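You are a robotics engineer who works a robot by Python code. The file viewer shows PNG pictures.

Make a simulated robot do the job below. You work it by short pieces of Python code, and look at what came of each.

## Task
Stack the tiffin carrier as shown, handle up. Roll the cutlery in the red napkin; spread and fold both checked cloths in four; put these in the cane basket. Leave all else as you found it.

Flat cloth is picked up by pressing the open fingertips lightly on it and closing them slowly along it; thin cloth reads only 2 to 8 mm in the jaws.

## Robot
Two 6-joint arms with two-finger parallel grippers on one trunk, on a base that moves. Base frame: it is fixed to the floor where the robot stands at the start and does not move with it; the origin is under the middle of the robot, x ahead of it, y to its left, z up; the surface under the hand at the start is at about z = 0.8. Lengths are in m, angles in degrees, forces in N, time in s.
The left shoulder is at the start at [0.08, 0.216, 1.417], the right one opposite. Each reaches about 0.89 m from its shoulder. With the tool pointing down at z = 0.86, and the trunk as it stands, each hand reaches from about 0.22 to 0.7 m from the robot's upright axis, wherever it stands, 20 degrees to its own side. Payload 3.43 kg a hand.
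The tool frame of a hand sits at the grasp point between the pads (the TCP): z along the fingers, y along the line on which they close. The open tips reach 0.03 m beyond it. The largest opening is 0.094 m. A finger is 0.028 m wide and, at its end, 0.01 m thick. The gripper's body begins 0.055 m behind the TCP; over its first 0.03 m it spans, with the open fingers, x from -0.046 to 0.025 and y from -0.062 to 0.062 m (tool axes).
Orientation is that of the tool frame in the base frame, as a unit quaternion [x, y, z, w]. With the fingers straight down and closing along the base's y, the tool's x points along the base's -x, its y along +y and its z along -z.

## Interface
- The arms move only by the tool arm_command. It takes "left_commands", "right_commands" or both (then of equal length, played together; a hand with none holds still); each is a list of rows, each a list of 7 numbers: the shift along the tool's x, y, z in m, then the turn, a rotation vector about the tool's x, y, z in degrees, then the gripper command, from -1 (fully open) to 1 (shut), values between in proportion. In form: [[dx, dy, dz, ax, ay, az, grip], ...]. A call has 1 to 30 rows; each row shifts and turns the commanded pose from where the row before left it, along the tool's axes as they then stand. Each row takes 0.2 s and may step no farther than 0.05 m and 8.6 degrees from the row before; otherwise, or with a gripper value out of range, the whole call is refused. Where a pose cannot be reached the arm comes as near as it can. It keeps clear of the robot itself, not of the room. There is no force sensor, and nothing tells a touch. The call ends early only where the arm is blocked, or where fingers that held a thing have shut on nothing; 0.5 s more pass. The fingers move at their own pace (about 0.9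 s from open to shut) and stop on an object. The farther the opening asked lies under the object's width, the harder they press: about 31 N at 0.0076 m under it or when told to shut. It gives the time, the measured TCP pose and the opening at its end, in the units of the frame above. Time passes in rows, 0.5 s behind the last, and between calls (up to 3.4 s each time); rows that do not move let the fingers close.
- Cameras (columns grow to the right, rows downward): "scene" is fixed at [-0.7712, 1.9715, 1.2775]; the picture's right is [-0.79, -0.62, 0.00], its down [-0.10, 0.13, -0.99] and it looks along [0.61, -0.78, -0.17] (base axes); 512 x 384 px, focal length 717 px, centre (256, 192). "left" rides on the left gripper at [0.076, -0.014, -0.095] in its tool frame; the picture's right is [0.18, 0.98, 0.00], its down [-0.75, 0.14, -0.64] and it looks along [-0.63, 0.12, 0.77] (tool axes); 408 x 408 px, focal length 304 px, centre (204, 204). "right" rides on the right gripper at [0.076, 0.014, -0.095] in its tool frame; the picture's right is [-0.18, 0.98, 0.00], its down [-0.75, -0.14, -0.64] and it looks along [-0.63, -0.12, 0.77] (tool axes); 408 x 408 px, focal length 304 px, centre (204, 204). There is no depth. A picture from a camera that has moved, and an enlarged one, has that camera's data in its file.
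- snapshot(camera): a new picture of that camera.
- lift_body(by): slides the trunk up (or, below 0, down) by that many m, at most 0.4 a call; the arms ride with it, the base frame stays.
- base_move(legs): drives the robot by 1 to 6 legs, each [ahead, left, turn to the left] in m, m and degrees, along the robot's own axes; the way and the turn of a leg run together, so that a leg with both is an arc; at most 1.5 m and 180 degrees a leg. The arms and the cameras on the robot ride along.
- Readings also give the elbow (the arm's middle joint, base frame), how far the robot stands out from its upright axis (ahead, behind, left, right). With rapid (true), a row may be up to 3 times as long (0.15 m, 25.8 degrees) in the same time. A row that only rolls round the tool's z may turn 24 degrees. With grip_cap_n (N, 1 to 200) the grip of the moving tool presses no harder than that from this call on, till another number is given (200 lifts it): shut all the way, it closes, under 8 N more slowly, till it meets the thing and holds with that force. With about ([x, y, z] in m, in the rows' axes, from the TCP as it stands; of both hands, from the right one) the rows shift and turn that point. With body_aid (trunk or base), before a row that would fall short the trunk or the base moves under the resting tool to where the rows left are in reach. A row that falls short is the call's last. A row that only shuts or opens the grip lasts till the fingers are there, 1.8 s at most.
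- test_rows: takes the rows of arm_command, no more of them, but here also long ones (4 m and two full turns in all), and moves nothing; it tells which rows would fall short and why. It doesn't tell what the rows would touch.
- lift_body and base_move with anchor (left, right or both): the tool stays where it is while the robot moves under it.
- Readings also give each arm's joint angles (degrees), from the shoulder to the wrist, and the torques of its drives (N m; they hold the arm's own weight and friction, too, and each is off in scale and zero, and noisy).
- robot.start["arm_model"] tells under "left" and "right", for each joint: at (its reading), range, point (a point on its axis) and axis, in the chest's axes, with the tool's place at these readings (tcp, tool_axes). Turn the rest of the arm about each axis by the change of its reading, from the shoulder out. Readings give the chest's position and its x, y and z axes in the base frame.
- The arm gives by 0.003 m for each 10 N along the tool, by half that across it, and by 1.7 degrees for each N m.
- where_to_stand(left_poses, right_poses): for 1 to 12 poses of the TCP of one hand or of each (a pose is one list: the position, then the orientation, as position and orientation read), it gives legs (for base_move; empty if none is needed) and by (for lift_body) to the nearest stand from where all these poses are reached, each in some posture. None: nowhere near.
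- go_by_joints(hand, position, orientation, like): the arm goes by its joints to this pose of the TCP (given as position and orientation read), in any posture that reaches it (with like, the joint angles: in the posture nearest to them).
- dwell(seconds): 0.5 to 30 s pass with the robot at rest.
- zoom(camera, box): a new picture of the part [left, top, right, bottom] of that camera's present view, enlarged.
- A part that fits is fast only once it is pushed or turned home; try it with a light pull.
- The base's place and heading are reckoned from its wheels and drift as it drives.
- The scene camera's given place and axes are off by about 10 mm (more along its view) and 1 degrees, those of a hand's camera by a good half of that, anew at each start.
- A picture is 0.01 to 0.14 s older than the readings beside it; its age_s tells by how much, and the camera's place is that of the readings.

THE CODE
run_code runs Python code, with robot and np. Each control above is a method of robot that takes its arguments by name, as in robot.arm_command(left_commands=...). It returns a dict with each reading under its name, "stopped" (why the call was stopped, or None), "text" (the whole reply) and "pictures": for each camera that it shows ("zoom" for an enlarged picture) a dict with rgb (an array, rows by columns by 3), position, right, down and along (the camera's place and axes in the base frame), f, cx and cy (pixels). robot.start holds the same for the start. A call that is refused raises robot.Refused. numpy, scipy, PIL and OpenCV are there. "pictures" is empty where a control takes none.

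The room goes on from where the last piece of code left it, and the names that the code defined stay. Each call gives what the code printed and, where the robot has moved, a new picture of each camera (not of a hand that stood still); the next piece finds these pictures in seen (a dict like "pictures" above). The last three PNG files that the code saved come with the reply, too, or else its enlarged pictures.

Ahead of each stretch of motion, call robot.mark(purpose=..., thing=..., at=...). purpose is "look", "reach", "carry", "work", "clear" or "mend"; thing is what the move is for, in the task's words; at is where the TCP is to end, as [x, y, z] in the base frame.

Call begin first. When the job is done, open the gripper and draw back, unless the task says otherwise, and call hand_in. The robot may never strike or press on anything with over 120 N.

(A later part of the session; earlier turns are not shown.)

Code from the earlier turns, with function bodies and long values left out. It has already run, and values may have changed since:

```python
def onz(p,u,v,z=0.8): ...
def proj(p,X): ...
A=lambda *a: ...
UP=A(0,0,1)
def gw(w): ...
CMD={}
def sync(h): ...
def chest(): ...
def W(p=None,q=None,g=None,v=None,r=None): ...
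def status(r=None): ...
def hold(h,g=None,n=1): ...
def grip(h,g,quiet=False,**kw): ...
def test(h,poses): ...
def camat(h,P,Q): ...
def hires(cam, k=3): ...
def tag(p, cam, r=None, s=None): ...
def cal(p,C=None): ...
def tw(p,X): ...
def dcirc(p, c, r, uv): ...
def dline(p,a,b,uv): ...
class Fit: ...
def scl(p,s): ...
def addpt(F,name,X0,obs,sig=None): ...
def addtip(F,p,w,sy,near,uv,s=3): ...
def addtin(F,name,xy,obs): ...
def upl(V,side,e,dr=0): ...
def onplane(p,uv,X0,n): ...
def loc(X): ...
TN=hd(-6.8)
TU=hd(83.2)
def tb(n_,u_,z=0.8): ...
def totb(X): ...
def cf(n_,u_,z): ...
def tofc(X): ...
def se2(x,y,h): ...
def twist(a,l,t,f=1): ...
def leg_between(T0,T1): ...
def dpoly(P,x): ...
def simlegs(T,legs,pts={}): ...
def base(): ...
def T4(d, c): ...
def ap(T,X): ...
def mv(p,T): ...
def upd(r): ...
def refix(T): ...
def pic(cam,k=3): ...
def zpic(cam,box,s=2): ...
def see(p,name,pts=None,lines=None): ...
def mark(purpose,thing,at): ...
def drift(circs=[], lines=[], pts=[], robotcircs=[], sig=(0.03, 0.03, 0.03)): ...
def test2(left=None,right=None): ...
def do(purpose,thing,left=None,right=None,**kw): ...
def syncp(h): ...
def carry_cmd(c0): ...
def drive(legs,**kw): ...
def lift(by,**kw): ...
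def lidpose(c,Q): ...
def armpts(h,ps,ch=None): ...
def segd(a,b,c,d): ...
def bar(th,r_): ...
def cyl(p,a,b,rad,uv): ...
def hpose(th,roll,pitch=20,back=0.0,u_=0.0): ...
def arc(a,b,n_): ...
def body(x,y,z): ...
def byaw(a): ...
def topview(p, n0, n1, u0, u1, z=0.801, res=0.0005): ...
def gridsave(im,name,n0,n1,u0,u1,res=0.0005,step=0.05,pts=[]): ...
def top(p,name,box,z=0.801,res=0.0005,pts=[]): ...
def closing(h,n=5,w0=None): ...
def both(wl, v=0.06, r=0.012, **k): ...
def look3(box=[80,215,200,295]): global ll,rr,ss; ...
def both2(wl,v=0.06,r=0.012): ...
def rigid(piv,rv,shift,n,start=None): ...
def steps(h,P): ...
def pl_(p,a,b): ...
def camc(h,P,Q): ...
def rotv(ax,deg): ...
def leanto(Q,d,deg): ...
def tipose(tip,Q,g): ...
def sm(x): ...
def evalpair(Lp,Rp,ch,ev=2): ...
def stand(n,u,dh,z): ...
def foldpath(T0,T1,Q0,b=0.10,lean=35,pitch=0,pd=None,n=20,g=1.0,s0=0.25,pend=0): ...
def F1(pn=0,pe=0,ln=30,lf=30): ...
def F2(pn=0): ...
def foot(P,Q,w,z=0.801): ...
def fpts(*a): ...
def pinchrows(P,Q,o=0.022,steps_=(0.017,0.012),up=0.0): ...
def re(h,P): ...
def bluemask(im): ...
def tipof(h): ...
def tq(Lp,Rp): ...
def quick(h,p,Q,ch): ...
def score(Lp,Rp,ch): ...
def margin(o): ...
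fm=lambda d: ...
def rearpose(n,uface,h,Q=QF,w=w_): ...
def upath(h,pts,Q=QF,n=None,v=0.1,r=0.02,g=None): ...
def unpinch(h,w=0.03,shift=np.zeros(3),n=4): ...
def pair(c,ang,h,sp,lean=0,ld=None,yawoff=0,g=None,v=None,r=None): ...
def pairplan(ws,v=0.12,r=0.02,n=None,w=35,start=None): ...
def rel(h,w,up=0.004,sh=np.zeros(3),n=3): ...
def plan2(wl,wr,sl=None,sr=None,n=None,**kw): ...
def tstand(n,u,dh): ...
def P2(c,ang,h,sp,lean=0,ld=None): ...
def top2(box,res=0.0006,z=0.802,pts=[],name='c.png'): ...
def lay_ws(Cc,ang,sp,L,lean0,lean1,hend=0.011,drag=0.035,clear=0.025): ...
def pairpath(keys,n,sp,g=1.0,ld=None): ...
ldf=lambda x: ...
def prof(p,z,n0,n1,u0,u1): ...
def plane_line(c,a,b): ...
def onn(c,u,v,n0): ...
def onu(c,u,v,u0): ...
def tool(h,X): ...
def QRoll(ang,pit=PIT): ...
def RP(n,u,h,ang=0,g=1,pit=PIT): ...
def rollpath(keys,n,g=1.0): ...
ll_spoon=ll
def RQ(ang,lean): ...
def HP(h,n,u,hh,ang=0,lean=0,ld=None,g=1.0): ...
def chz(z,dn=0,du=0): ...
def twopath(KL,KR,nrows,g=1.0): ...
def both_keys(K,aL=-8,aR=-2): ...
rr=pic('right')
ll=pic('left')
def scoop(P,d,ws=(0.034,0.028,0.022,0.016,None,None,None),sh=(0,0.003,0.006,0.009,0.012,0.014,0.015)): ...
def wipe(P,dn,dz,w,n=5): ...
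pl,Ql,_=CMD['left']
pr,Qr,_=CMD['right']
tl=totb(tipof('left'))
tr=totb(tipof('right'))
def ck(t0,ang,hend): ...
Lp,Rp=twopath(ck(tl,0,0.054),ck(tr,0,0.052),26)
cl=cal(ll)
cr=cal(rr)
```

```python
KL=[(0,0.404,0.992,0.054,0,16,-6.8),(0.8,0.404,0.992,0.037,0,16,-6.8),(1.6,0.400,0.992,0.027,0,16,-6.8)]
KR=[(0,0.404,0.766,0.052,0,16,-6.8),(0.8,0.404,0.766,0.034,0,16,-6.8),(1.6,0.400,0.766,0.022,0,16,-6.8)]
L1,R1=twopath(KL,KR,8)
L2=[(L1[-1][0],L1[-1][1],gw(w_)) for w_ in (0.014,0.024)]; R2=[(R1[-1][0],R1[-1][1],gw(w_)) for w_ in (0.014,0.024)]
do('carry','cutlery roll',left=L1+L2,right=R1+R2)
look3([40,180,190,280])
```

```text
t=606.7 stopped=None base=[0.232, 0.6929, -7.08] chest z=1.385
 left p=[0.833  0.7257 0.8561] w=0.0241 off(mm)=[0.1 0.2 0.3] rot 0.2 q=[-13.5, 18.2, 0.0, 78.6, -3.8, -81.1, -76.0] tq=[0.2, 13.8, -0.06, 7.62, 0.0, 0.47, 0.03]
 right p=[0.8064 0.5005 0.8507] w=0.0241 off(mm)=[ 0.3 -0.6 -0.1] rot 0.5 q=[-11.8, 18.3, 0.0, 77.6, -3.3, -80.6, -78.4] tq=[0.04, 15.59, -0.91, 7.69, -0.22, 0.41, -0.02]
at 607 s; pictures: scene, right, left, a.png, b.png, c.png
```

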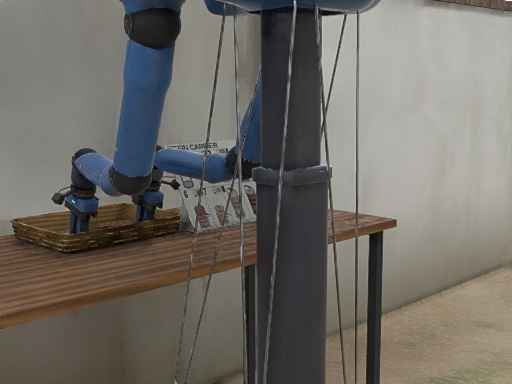

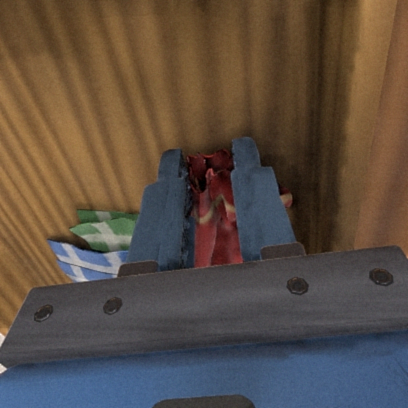

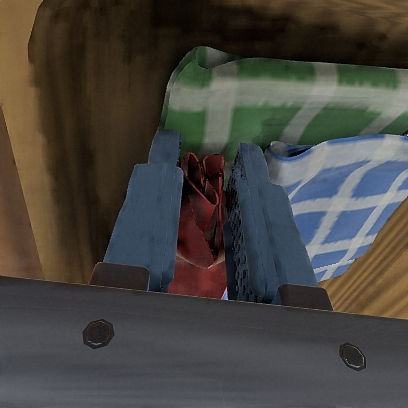

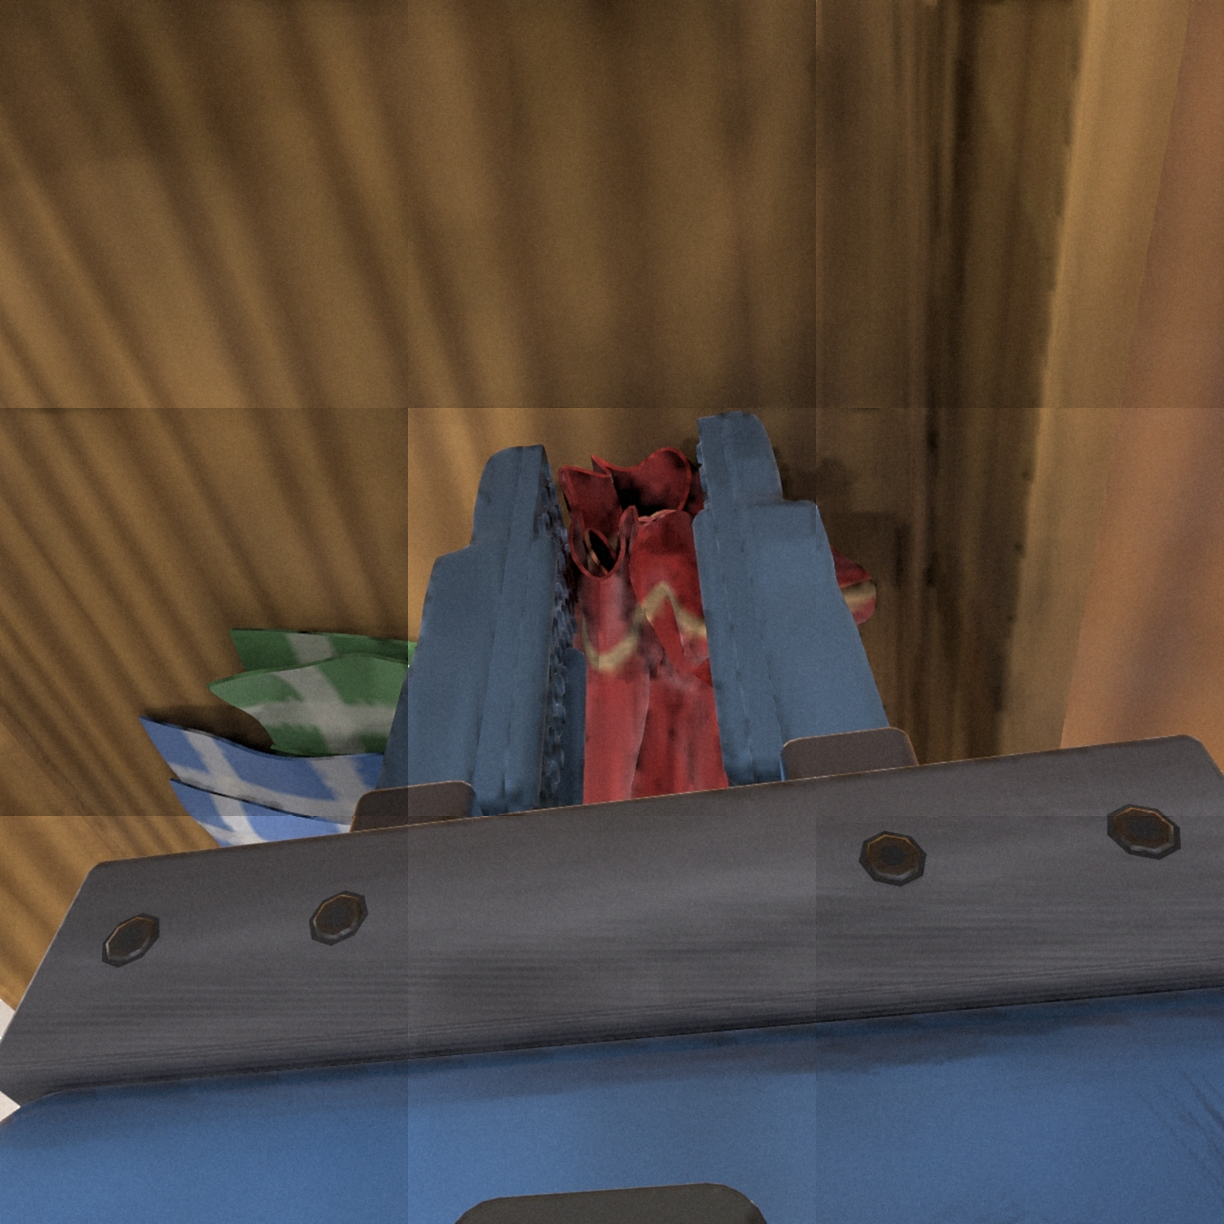

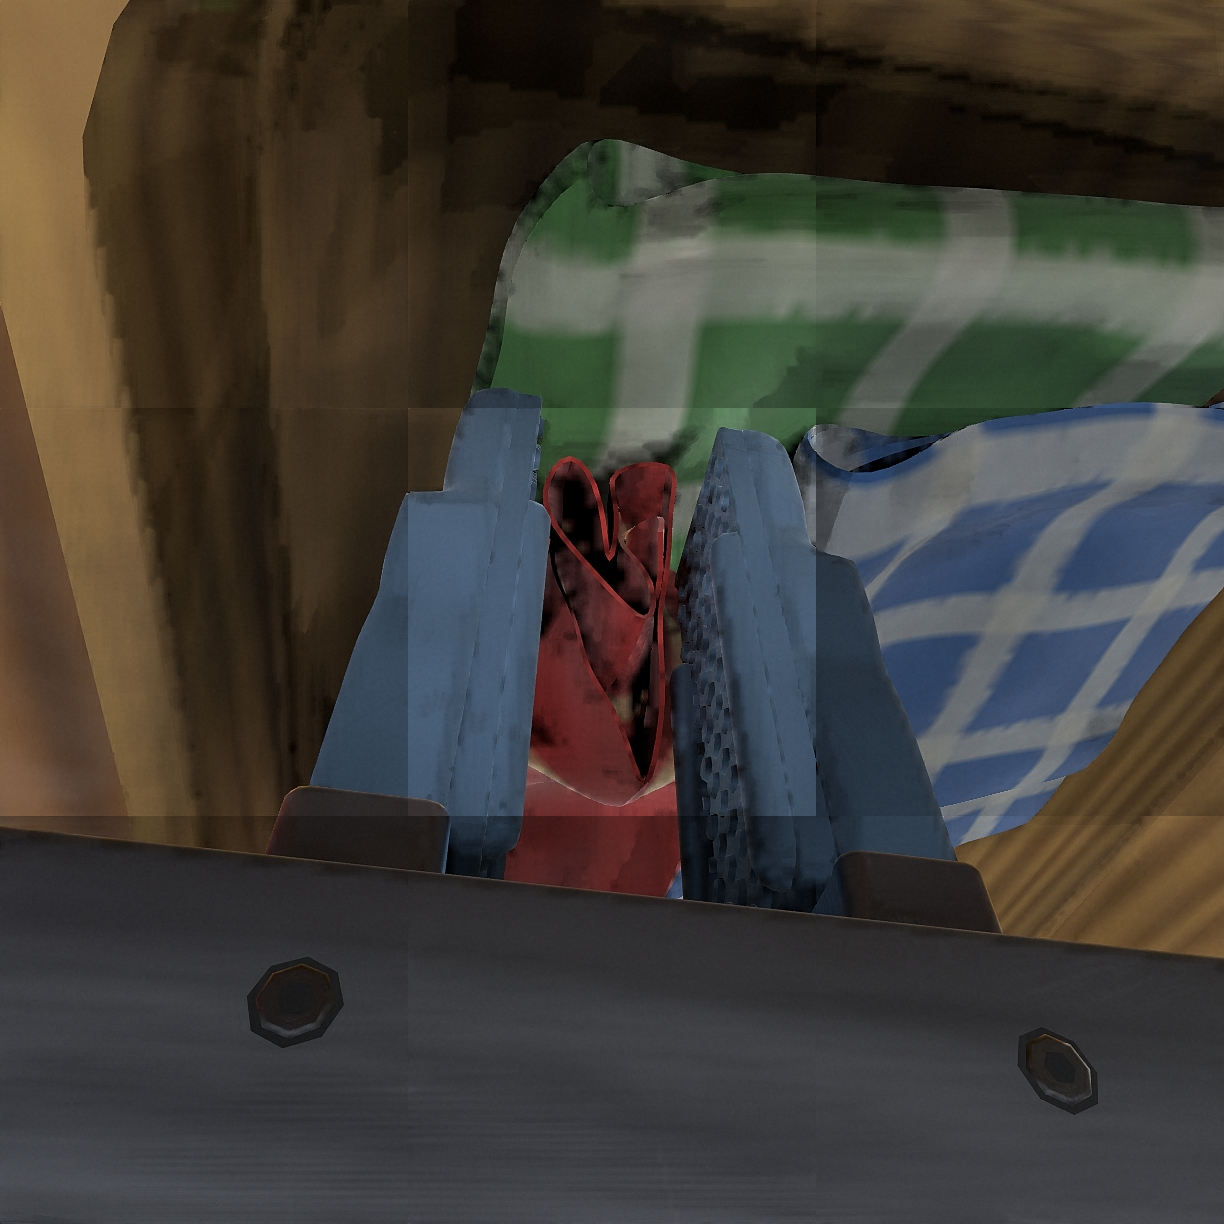

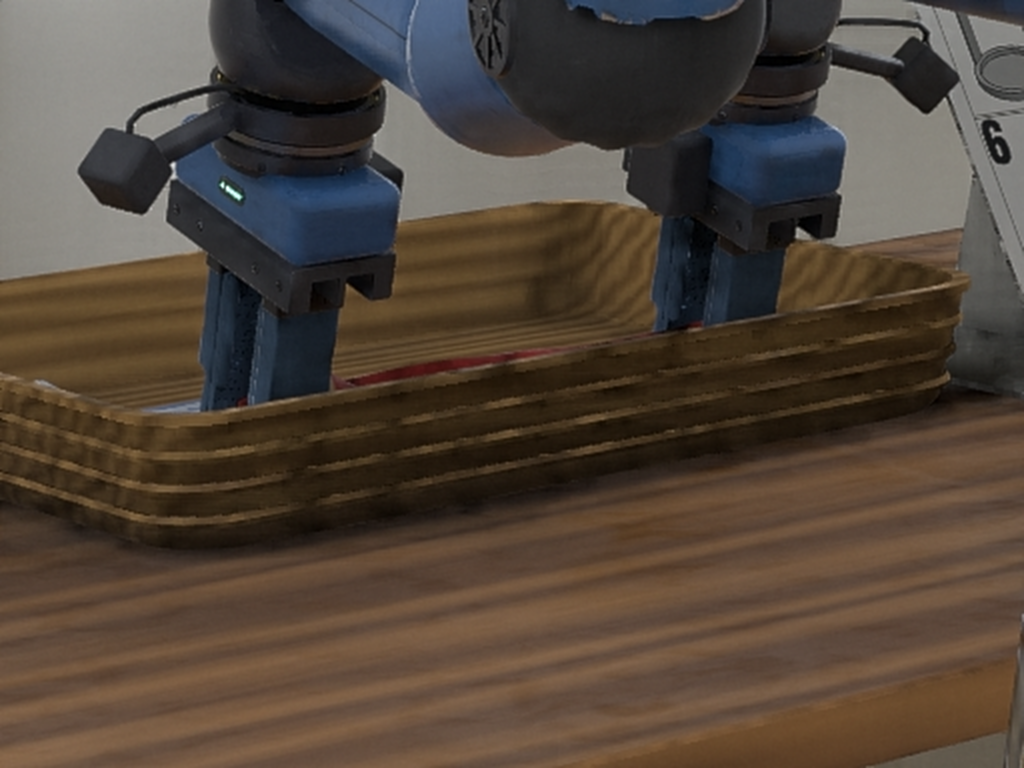

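```python
pl,Ql,_=CMD['left']; pr,Qr,_=CMD['right']
Lh=HP('left',0.37,1.02,0.19,0,26,g=-1); Rh=HP('right',0.37,0.755,0.19,0,26,g=-1)
wl=[W(pl+TU*0.018+UP*0.012,None,gw(0.03),v=0.05),W(pl+TU*0.024+UP*0.065,None,gw(0.036),v=0.12),W(*Lh)]
wr=[W(pr-TU*0.016+UP*0.012,None,gw(0.03),v=0.05),W(pr-TU*0.018+UP*0.07,None,gw(0.036),v=0.12),W(*Rh)]
Lp,Rp=plan2(wl,wr,v=0.18,r=0.015)
print(len(Lp),steps('left',Lp),evalpair(Lp,Rp,chest()),tq(Lp,Rp),min(totb(p+Q.apply([0.076,0.014,-0.095]))[1] for p,Q,g in Rp))
do('clear','cutlery roll',left=Lp,right=Rp)
look3([0,170,190,290])
```

```text
9 (np.float64(0.03356027567332654), np.float64(3.2793733086153973)) ({'left': (0.0, 8), 'right': (0.0, 8)}, 'arm gap 0.239 hand gap 0.239', 'q6min', [-101, -101], 'q4max', [113, 113], 'q4min', [80, 79]) (True, '') 0.6723672478328169
t=609.0 stopped=None base=[0.232, 0.6929, -7.08] chest z=1.385
 left p=[0.8013 0.7582 1.0173] w=0.0938 off(mm)=[-0.3  0.8  0.3] rot 0.2 q=[-11.8, 13.3, 0.0, 113.6, -5.2, -101.4, -80.0] tq=[0.26, 12.0, -0.12, 6.7, 0.05, 0.63, 0.04]
 right p=[0.7693 0.4948 1.0168] w=0.0938 off(mm)=[-0.9  0.5 -0.2] rot 0.2 q=[-12.4, 13.6, 0.0, 113.1, -5.5, -101.2, -80.3] tq=[-0.09, 14.4, -0.89, 7.05, -0.12, 0.74, -0.02]
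at 609 s; pictures: scene, right, left, a.png, b.png, c.png
```

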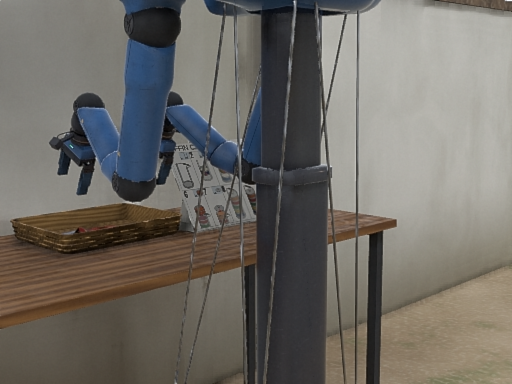

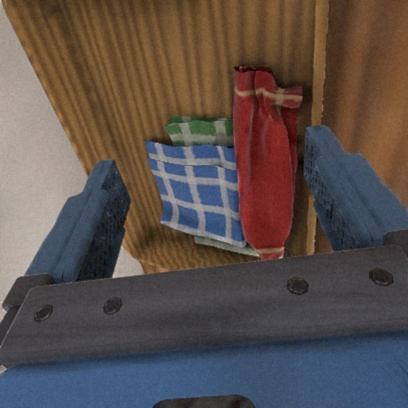

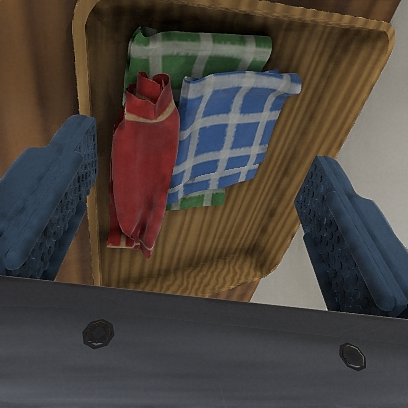

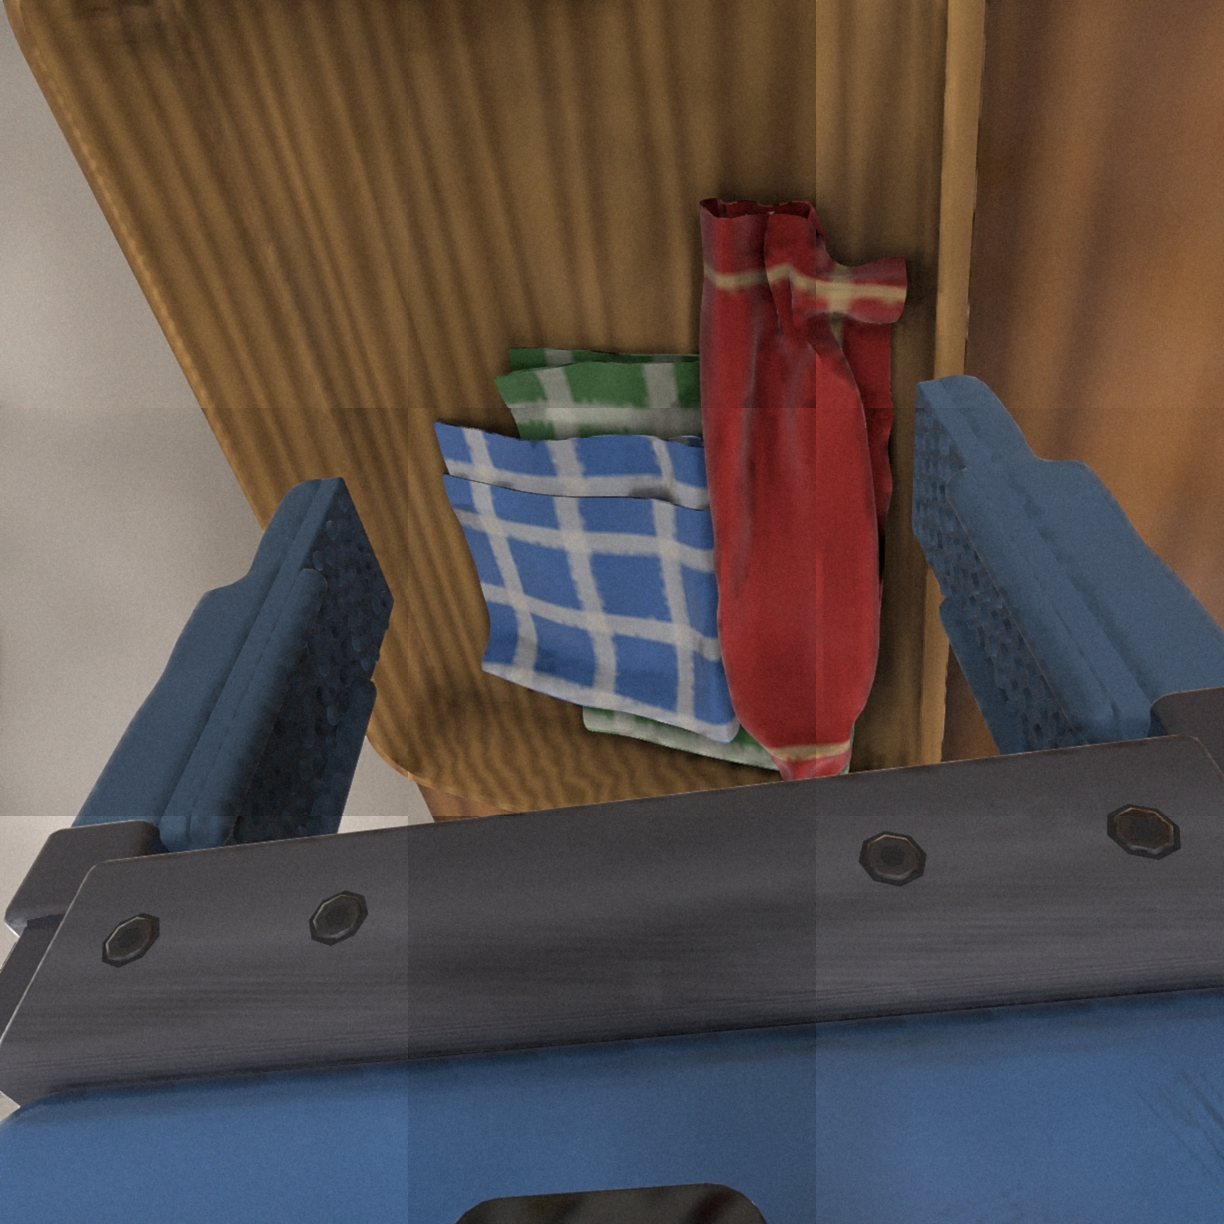

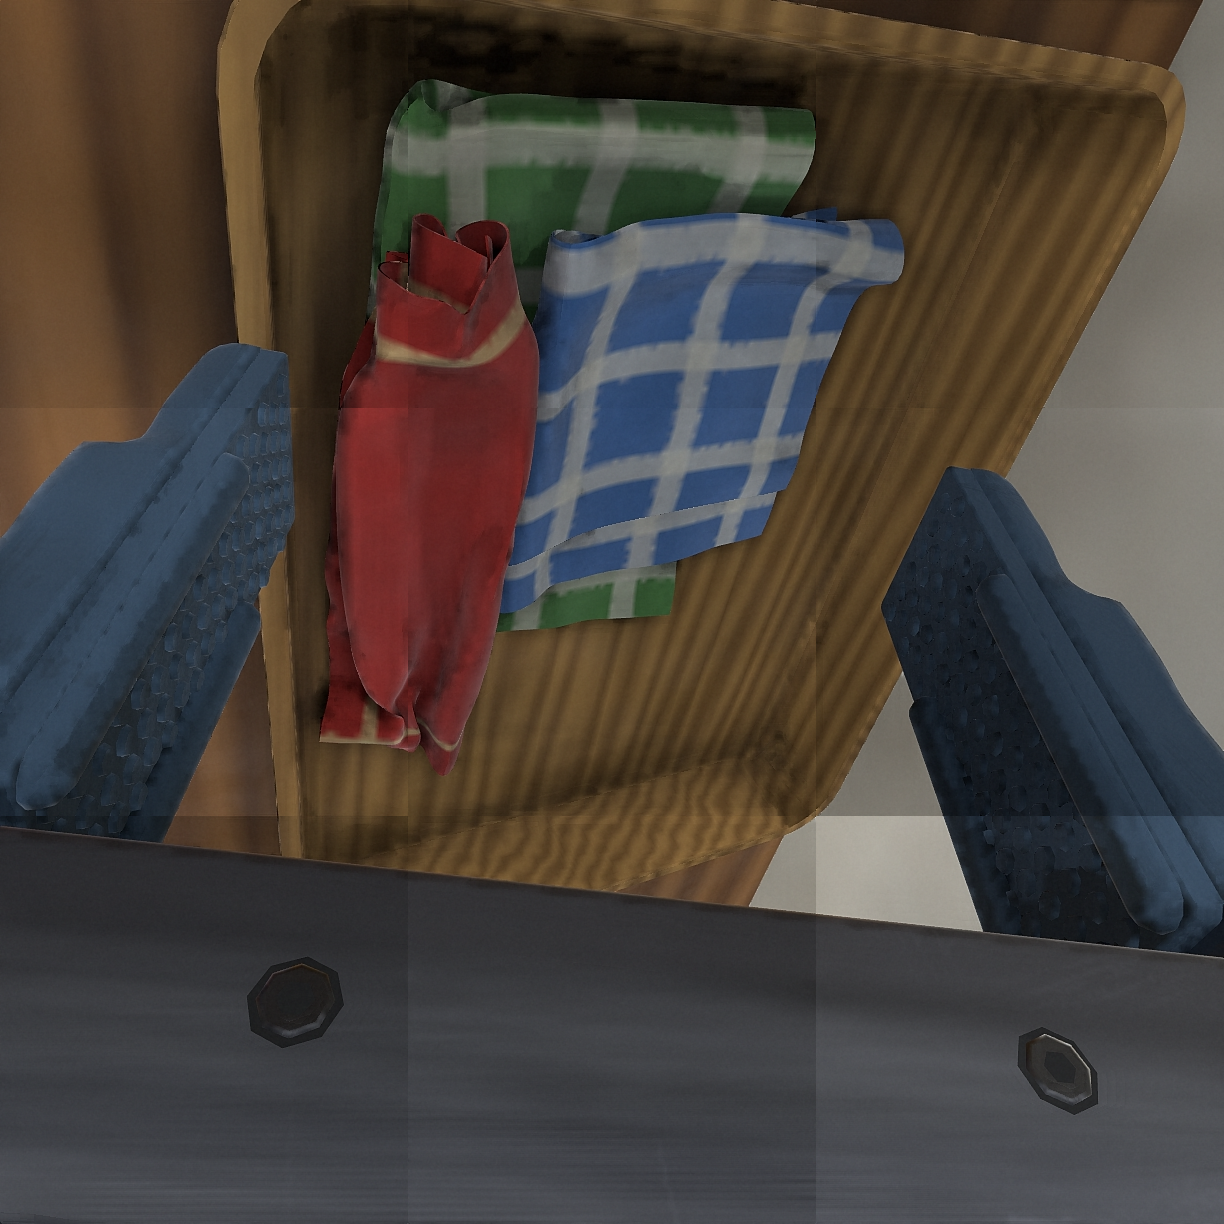

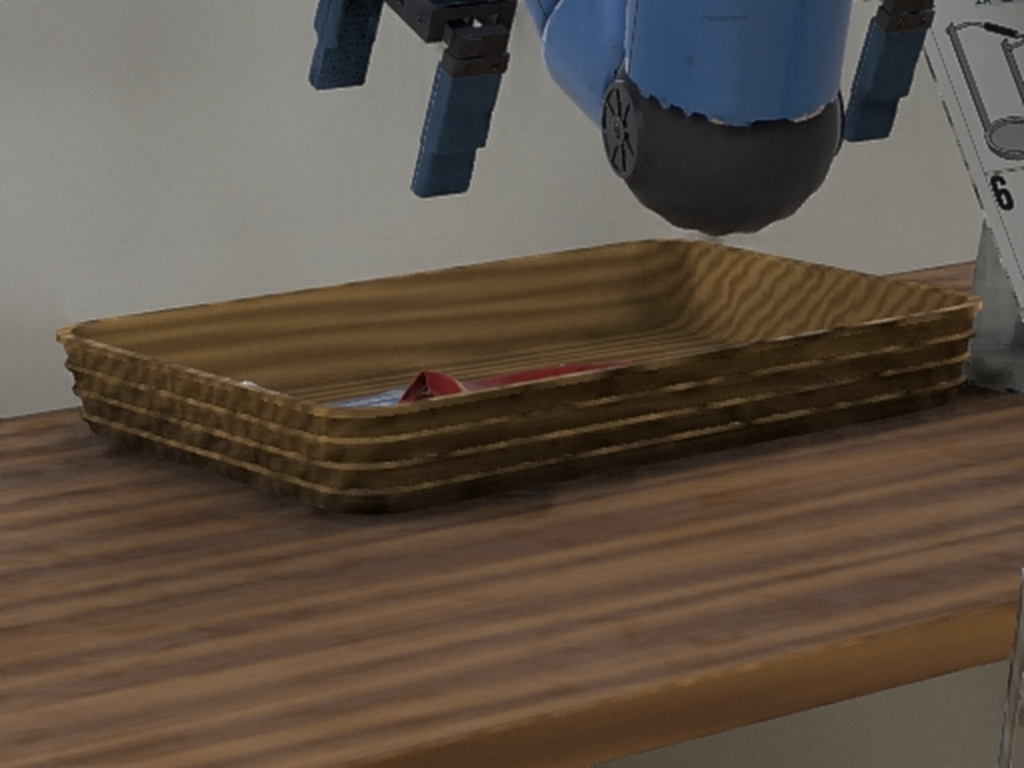

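```python
cl=cal(ll);cr=cal(rr)
top(ll,'a.png',(0.30,0.68,0.62,1.10),z=0.83,res=0.0005)
full=pic('scene'); c=cal(full)
print(proj(c,A([tb(0.182,0.34,0.8),tb(0.182,0.34,1.1),tb(0.182,0.28,0.9),tb(0.182,0.40,0.9)]))/3)
print('rim',totb(onz(cl,218,60,0.858)),totb(onz(cl,1186,100,0.858)),totb(onz(cl,280,850,0.858)),totb(onz(cr,980,100,0.858)))
print('roll width mid',totb(onz(cr,707,480,0.832)),totb(onz(cr,890,480,0.82)),'ends',totb(onz(cr,760,203,0.822)),totb(onz(cl,460,225,0.835)))
s2=zpic('scene',[150,110,410,305]); see(s2,'c.png')
r2=zpic('right',[200,50,330,270]); see(r2,'b.png')
```

```text
[[291.2261 226.0807]
 [291.7067 133.7313]
 [303.6157 193.6054]
 [278.6999 197.8924]]
rim [0.3344 1.0461 0.858 ] [0.6493 1.0657 0.858 ] [0.3347 0.7666 0.858 ] [0.3361 0.7266 0.858 ]
roll width mid [0.4291 0.8545 0.832 ] [0.3634 0.8554 0.82  ] ends [0.4038 0.7577 0.822 ] [0.3983 1.0063 0.835 ]
at 609 s; pictures: a.png, c.png, b.png
```

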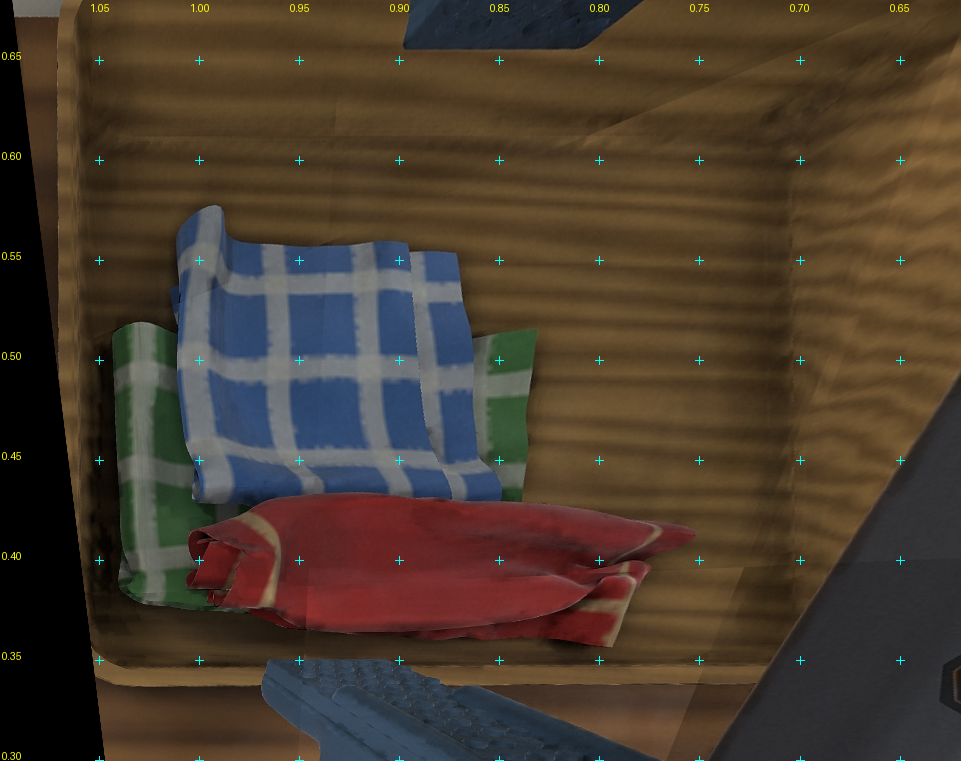

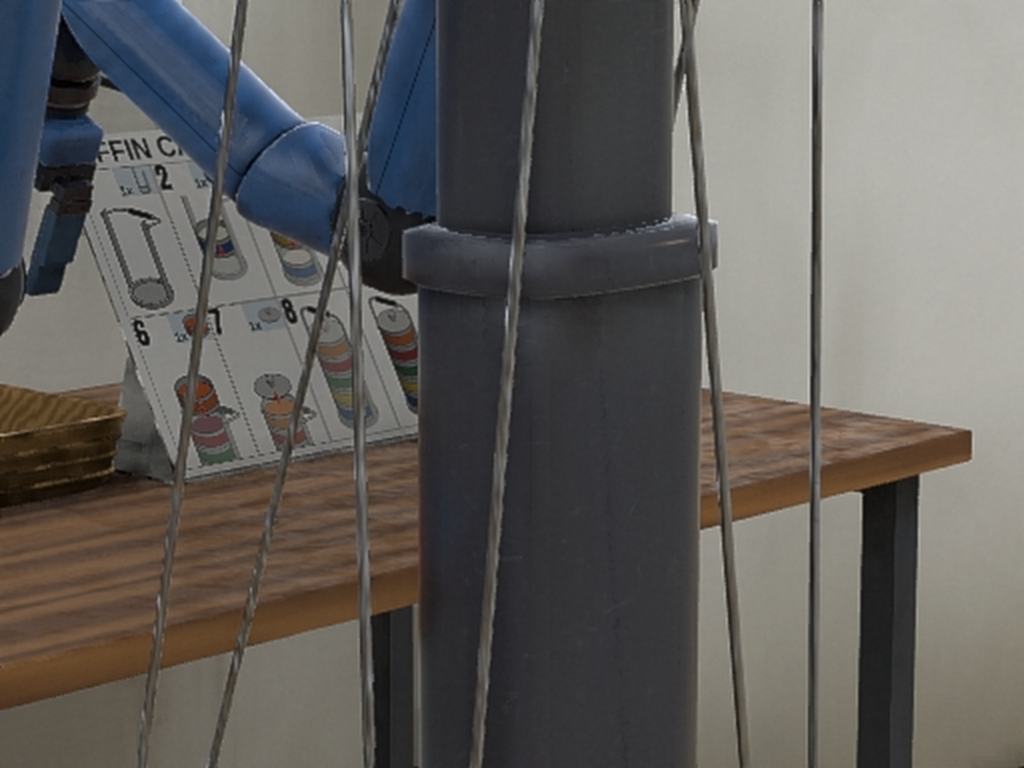

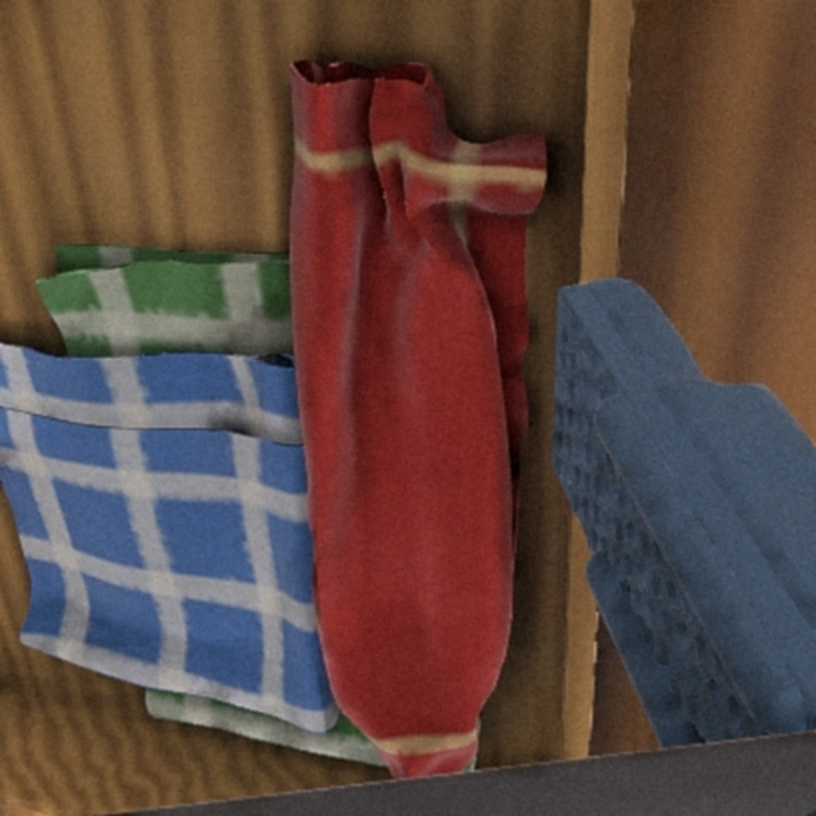

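```python
mark('clear','cane basket',CMD['right'][0]-TN*0.22)
drive([[-0.22,0,0]]); sync('left'); sync('right')
full=pic('scene',2); see(full,'a.png')
s2=zpic('scene',[235,105,355,240]); see(s2,'c.png')
ll=pic('left'); see(ll,'b.png')
```

```text
t=611.2 stopped=None base=[0.0198, 0.7189, -7.38] chest z=1.385
 left p=[0.5858 0.785  1.0177] w=0.0938 off(mm)=[-3.6  1.8  0.7] rot 0.2 q=[-11.8, 13.3, 0.0, 113.6, -5.2, -101.5, -80.0] tq=[0.03, 11.55, -0.19, 7.07, -0.03, 0.74, 0.07]
 right p=[0.5552 0.5216 1.0172] w=0.0938 off(mm)=[-2.7  1.5  0.2] rot 0.3 q=[-12.3, 13.7, 0.0, 112.9, -5.5, -101.2, -80.3] tq=[-0.37, 13.83, -0.73, 7.57, -0.18, 0.82, -0.02]
[0.62, 0.41, 0.34, 0.34] None
at 611 s; pictures: scene, right, left, a.png, c.png, b.png
```

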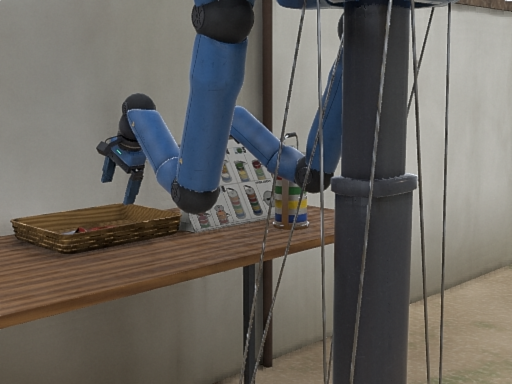

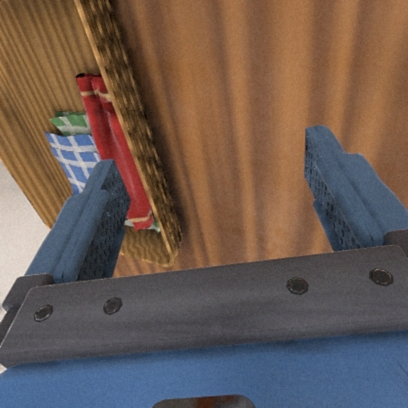

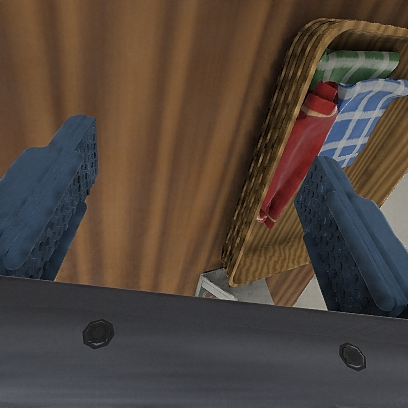

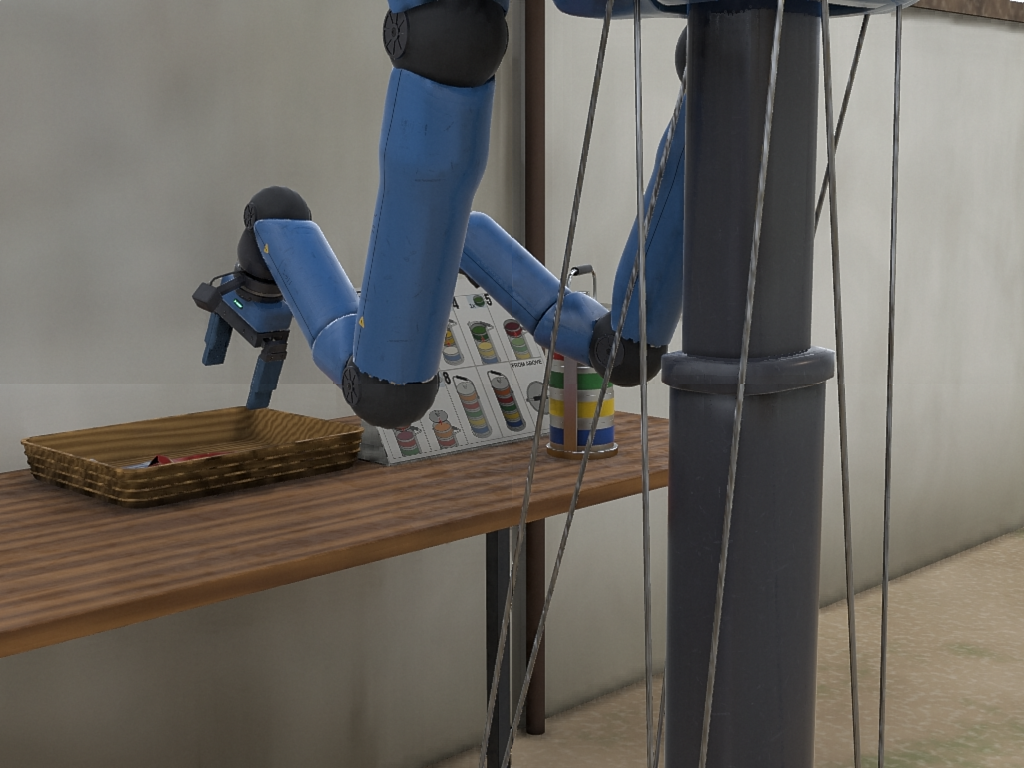

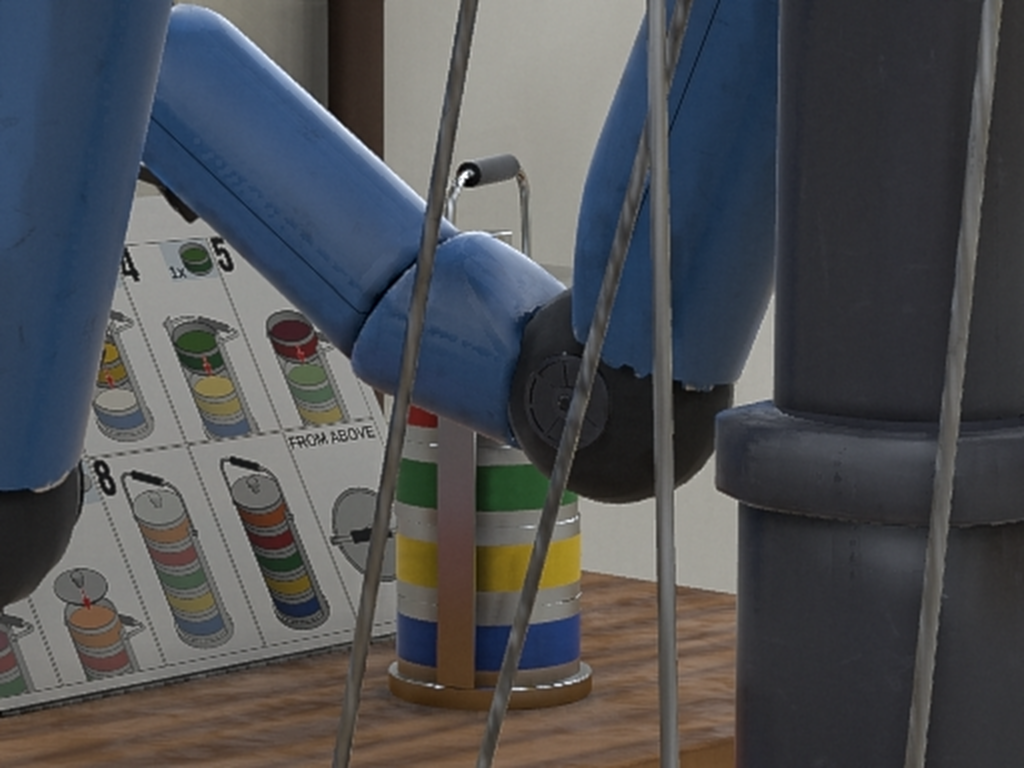

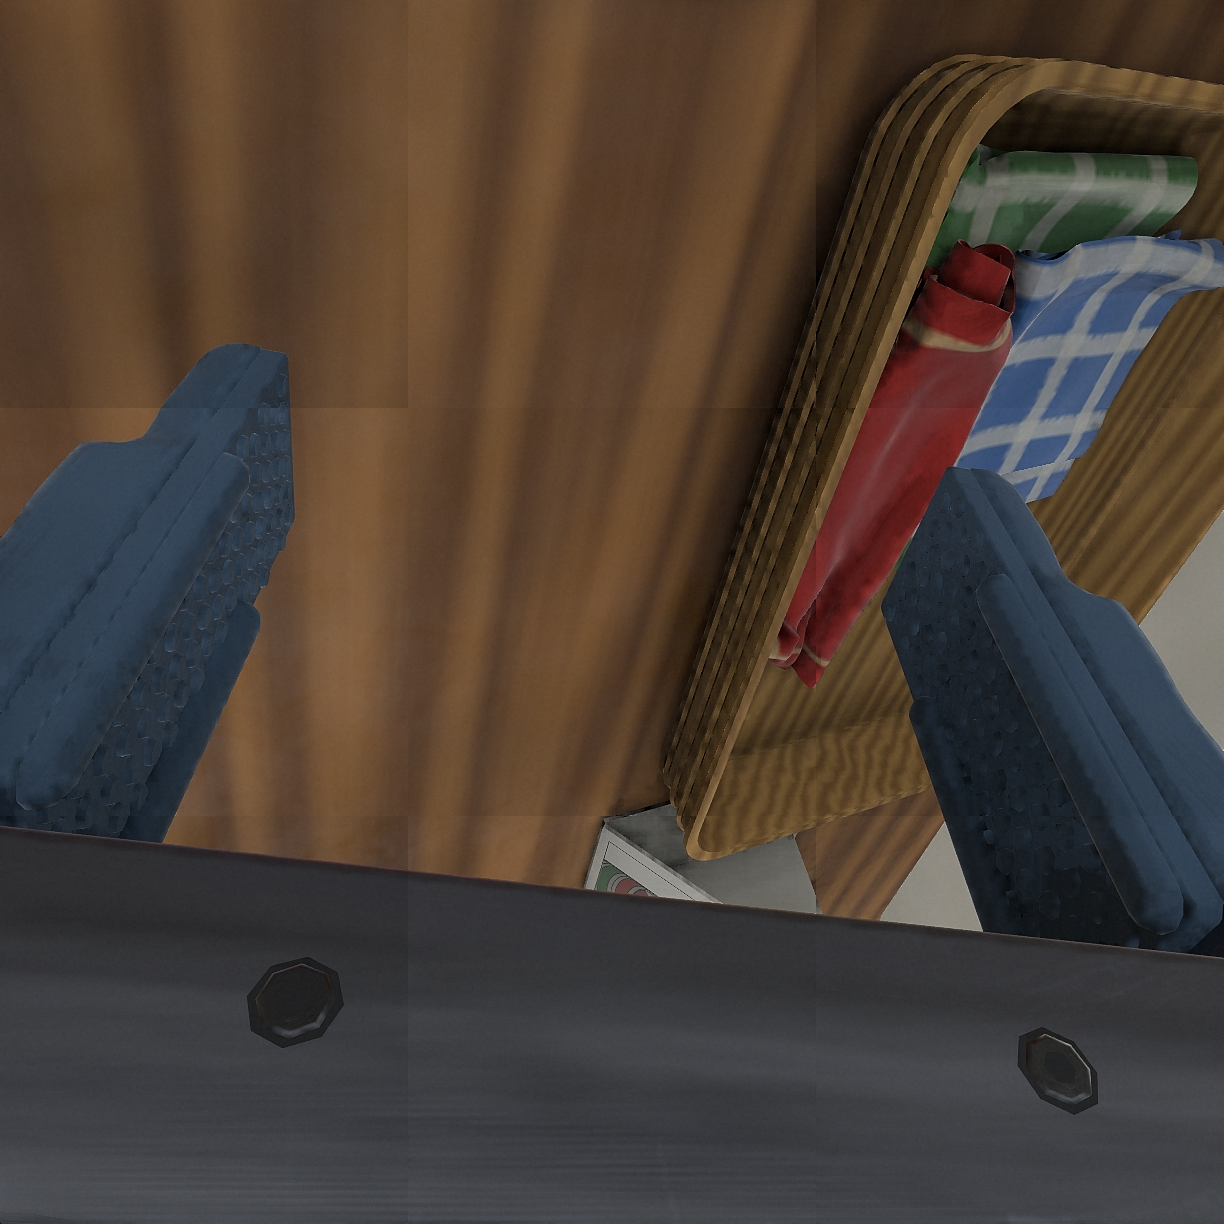

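Request:
hand_in()

```text
Handed in.
```

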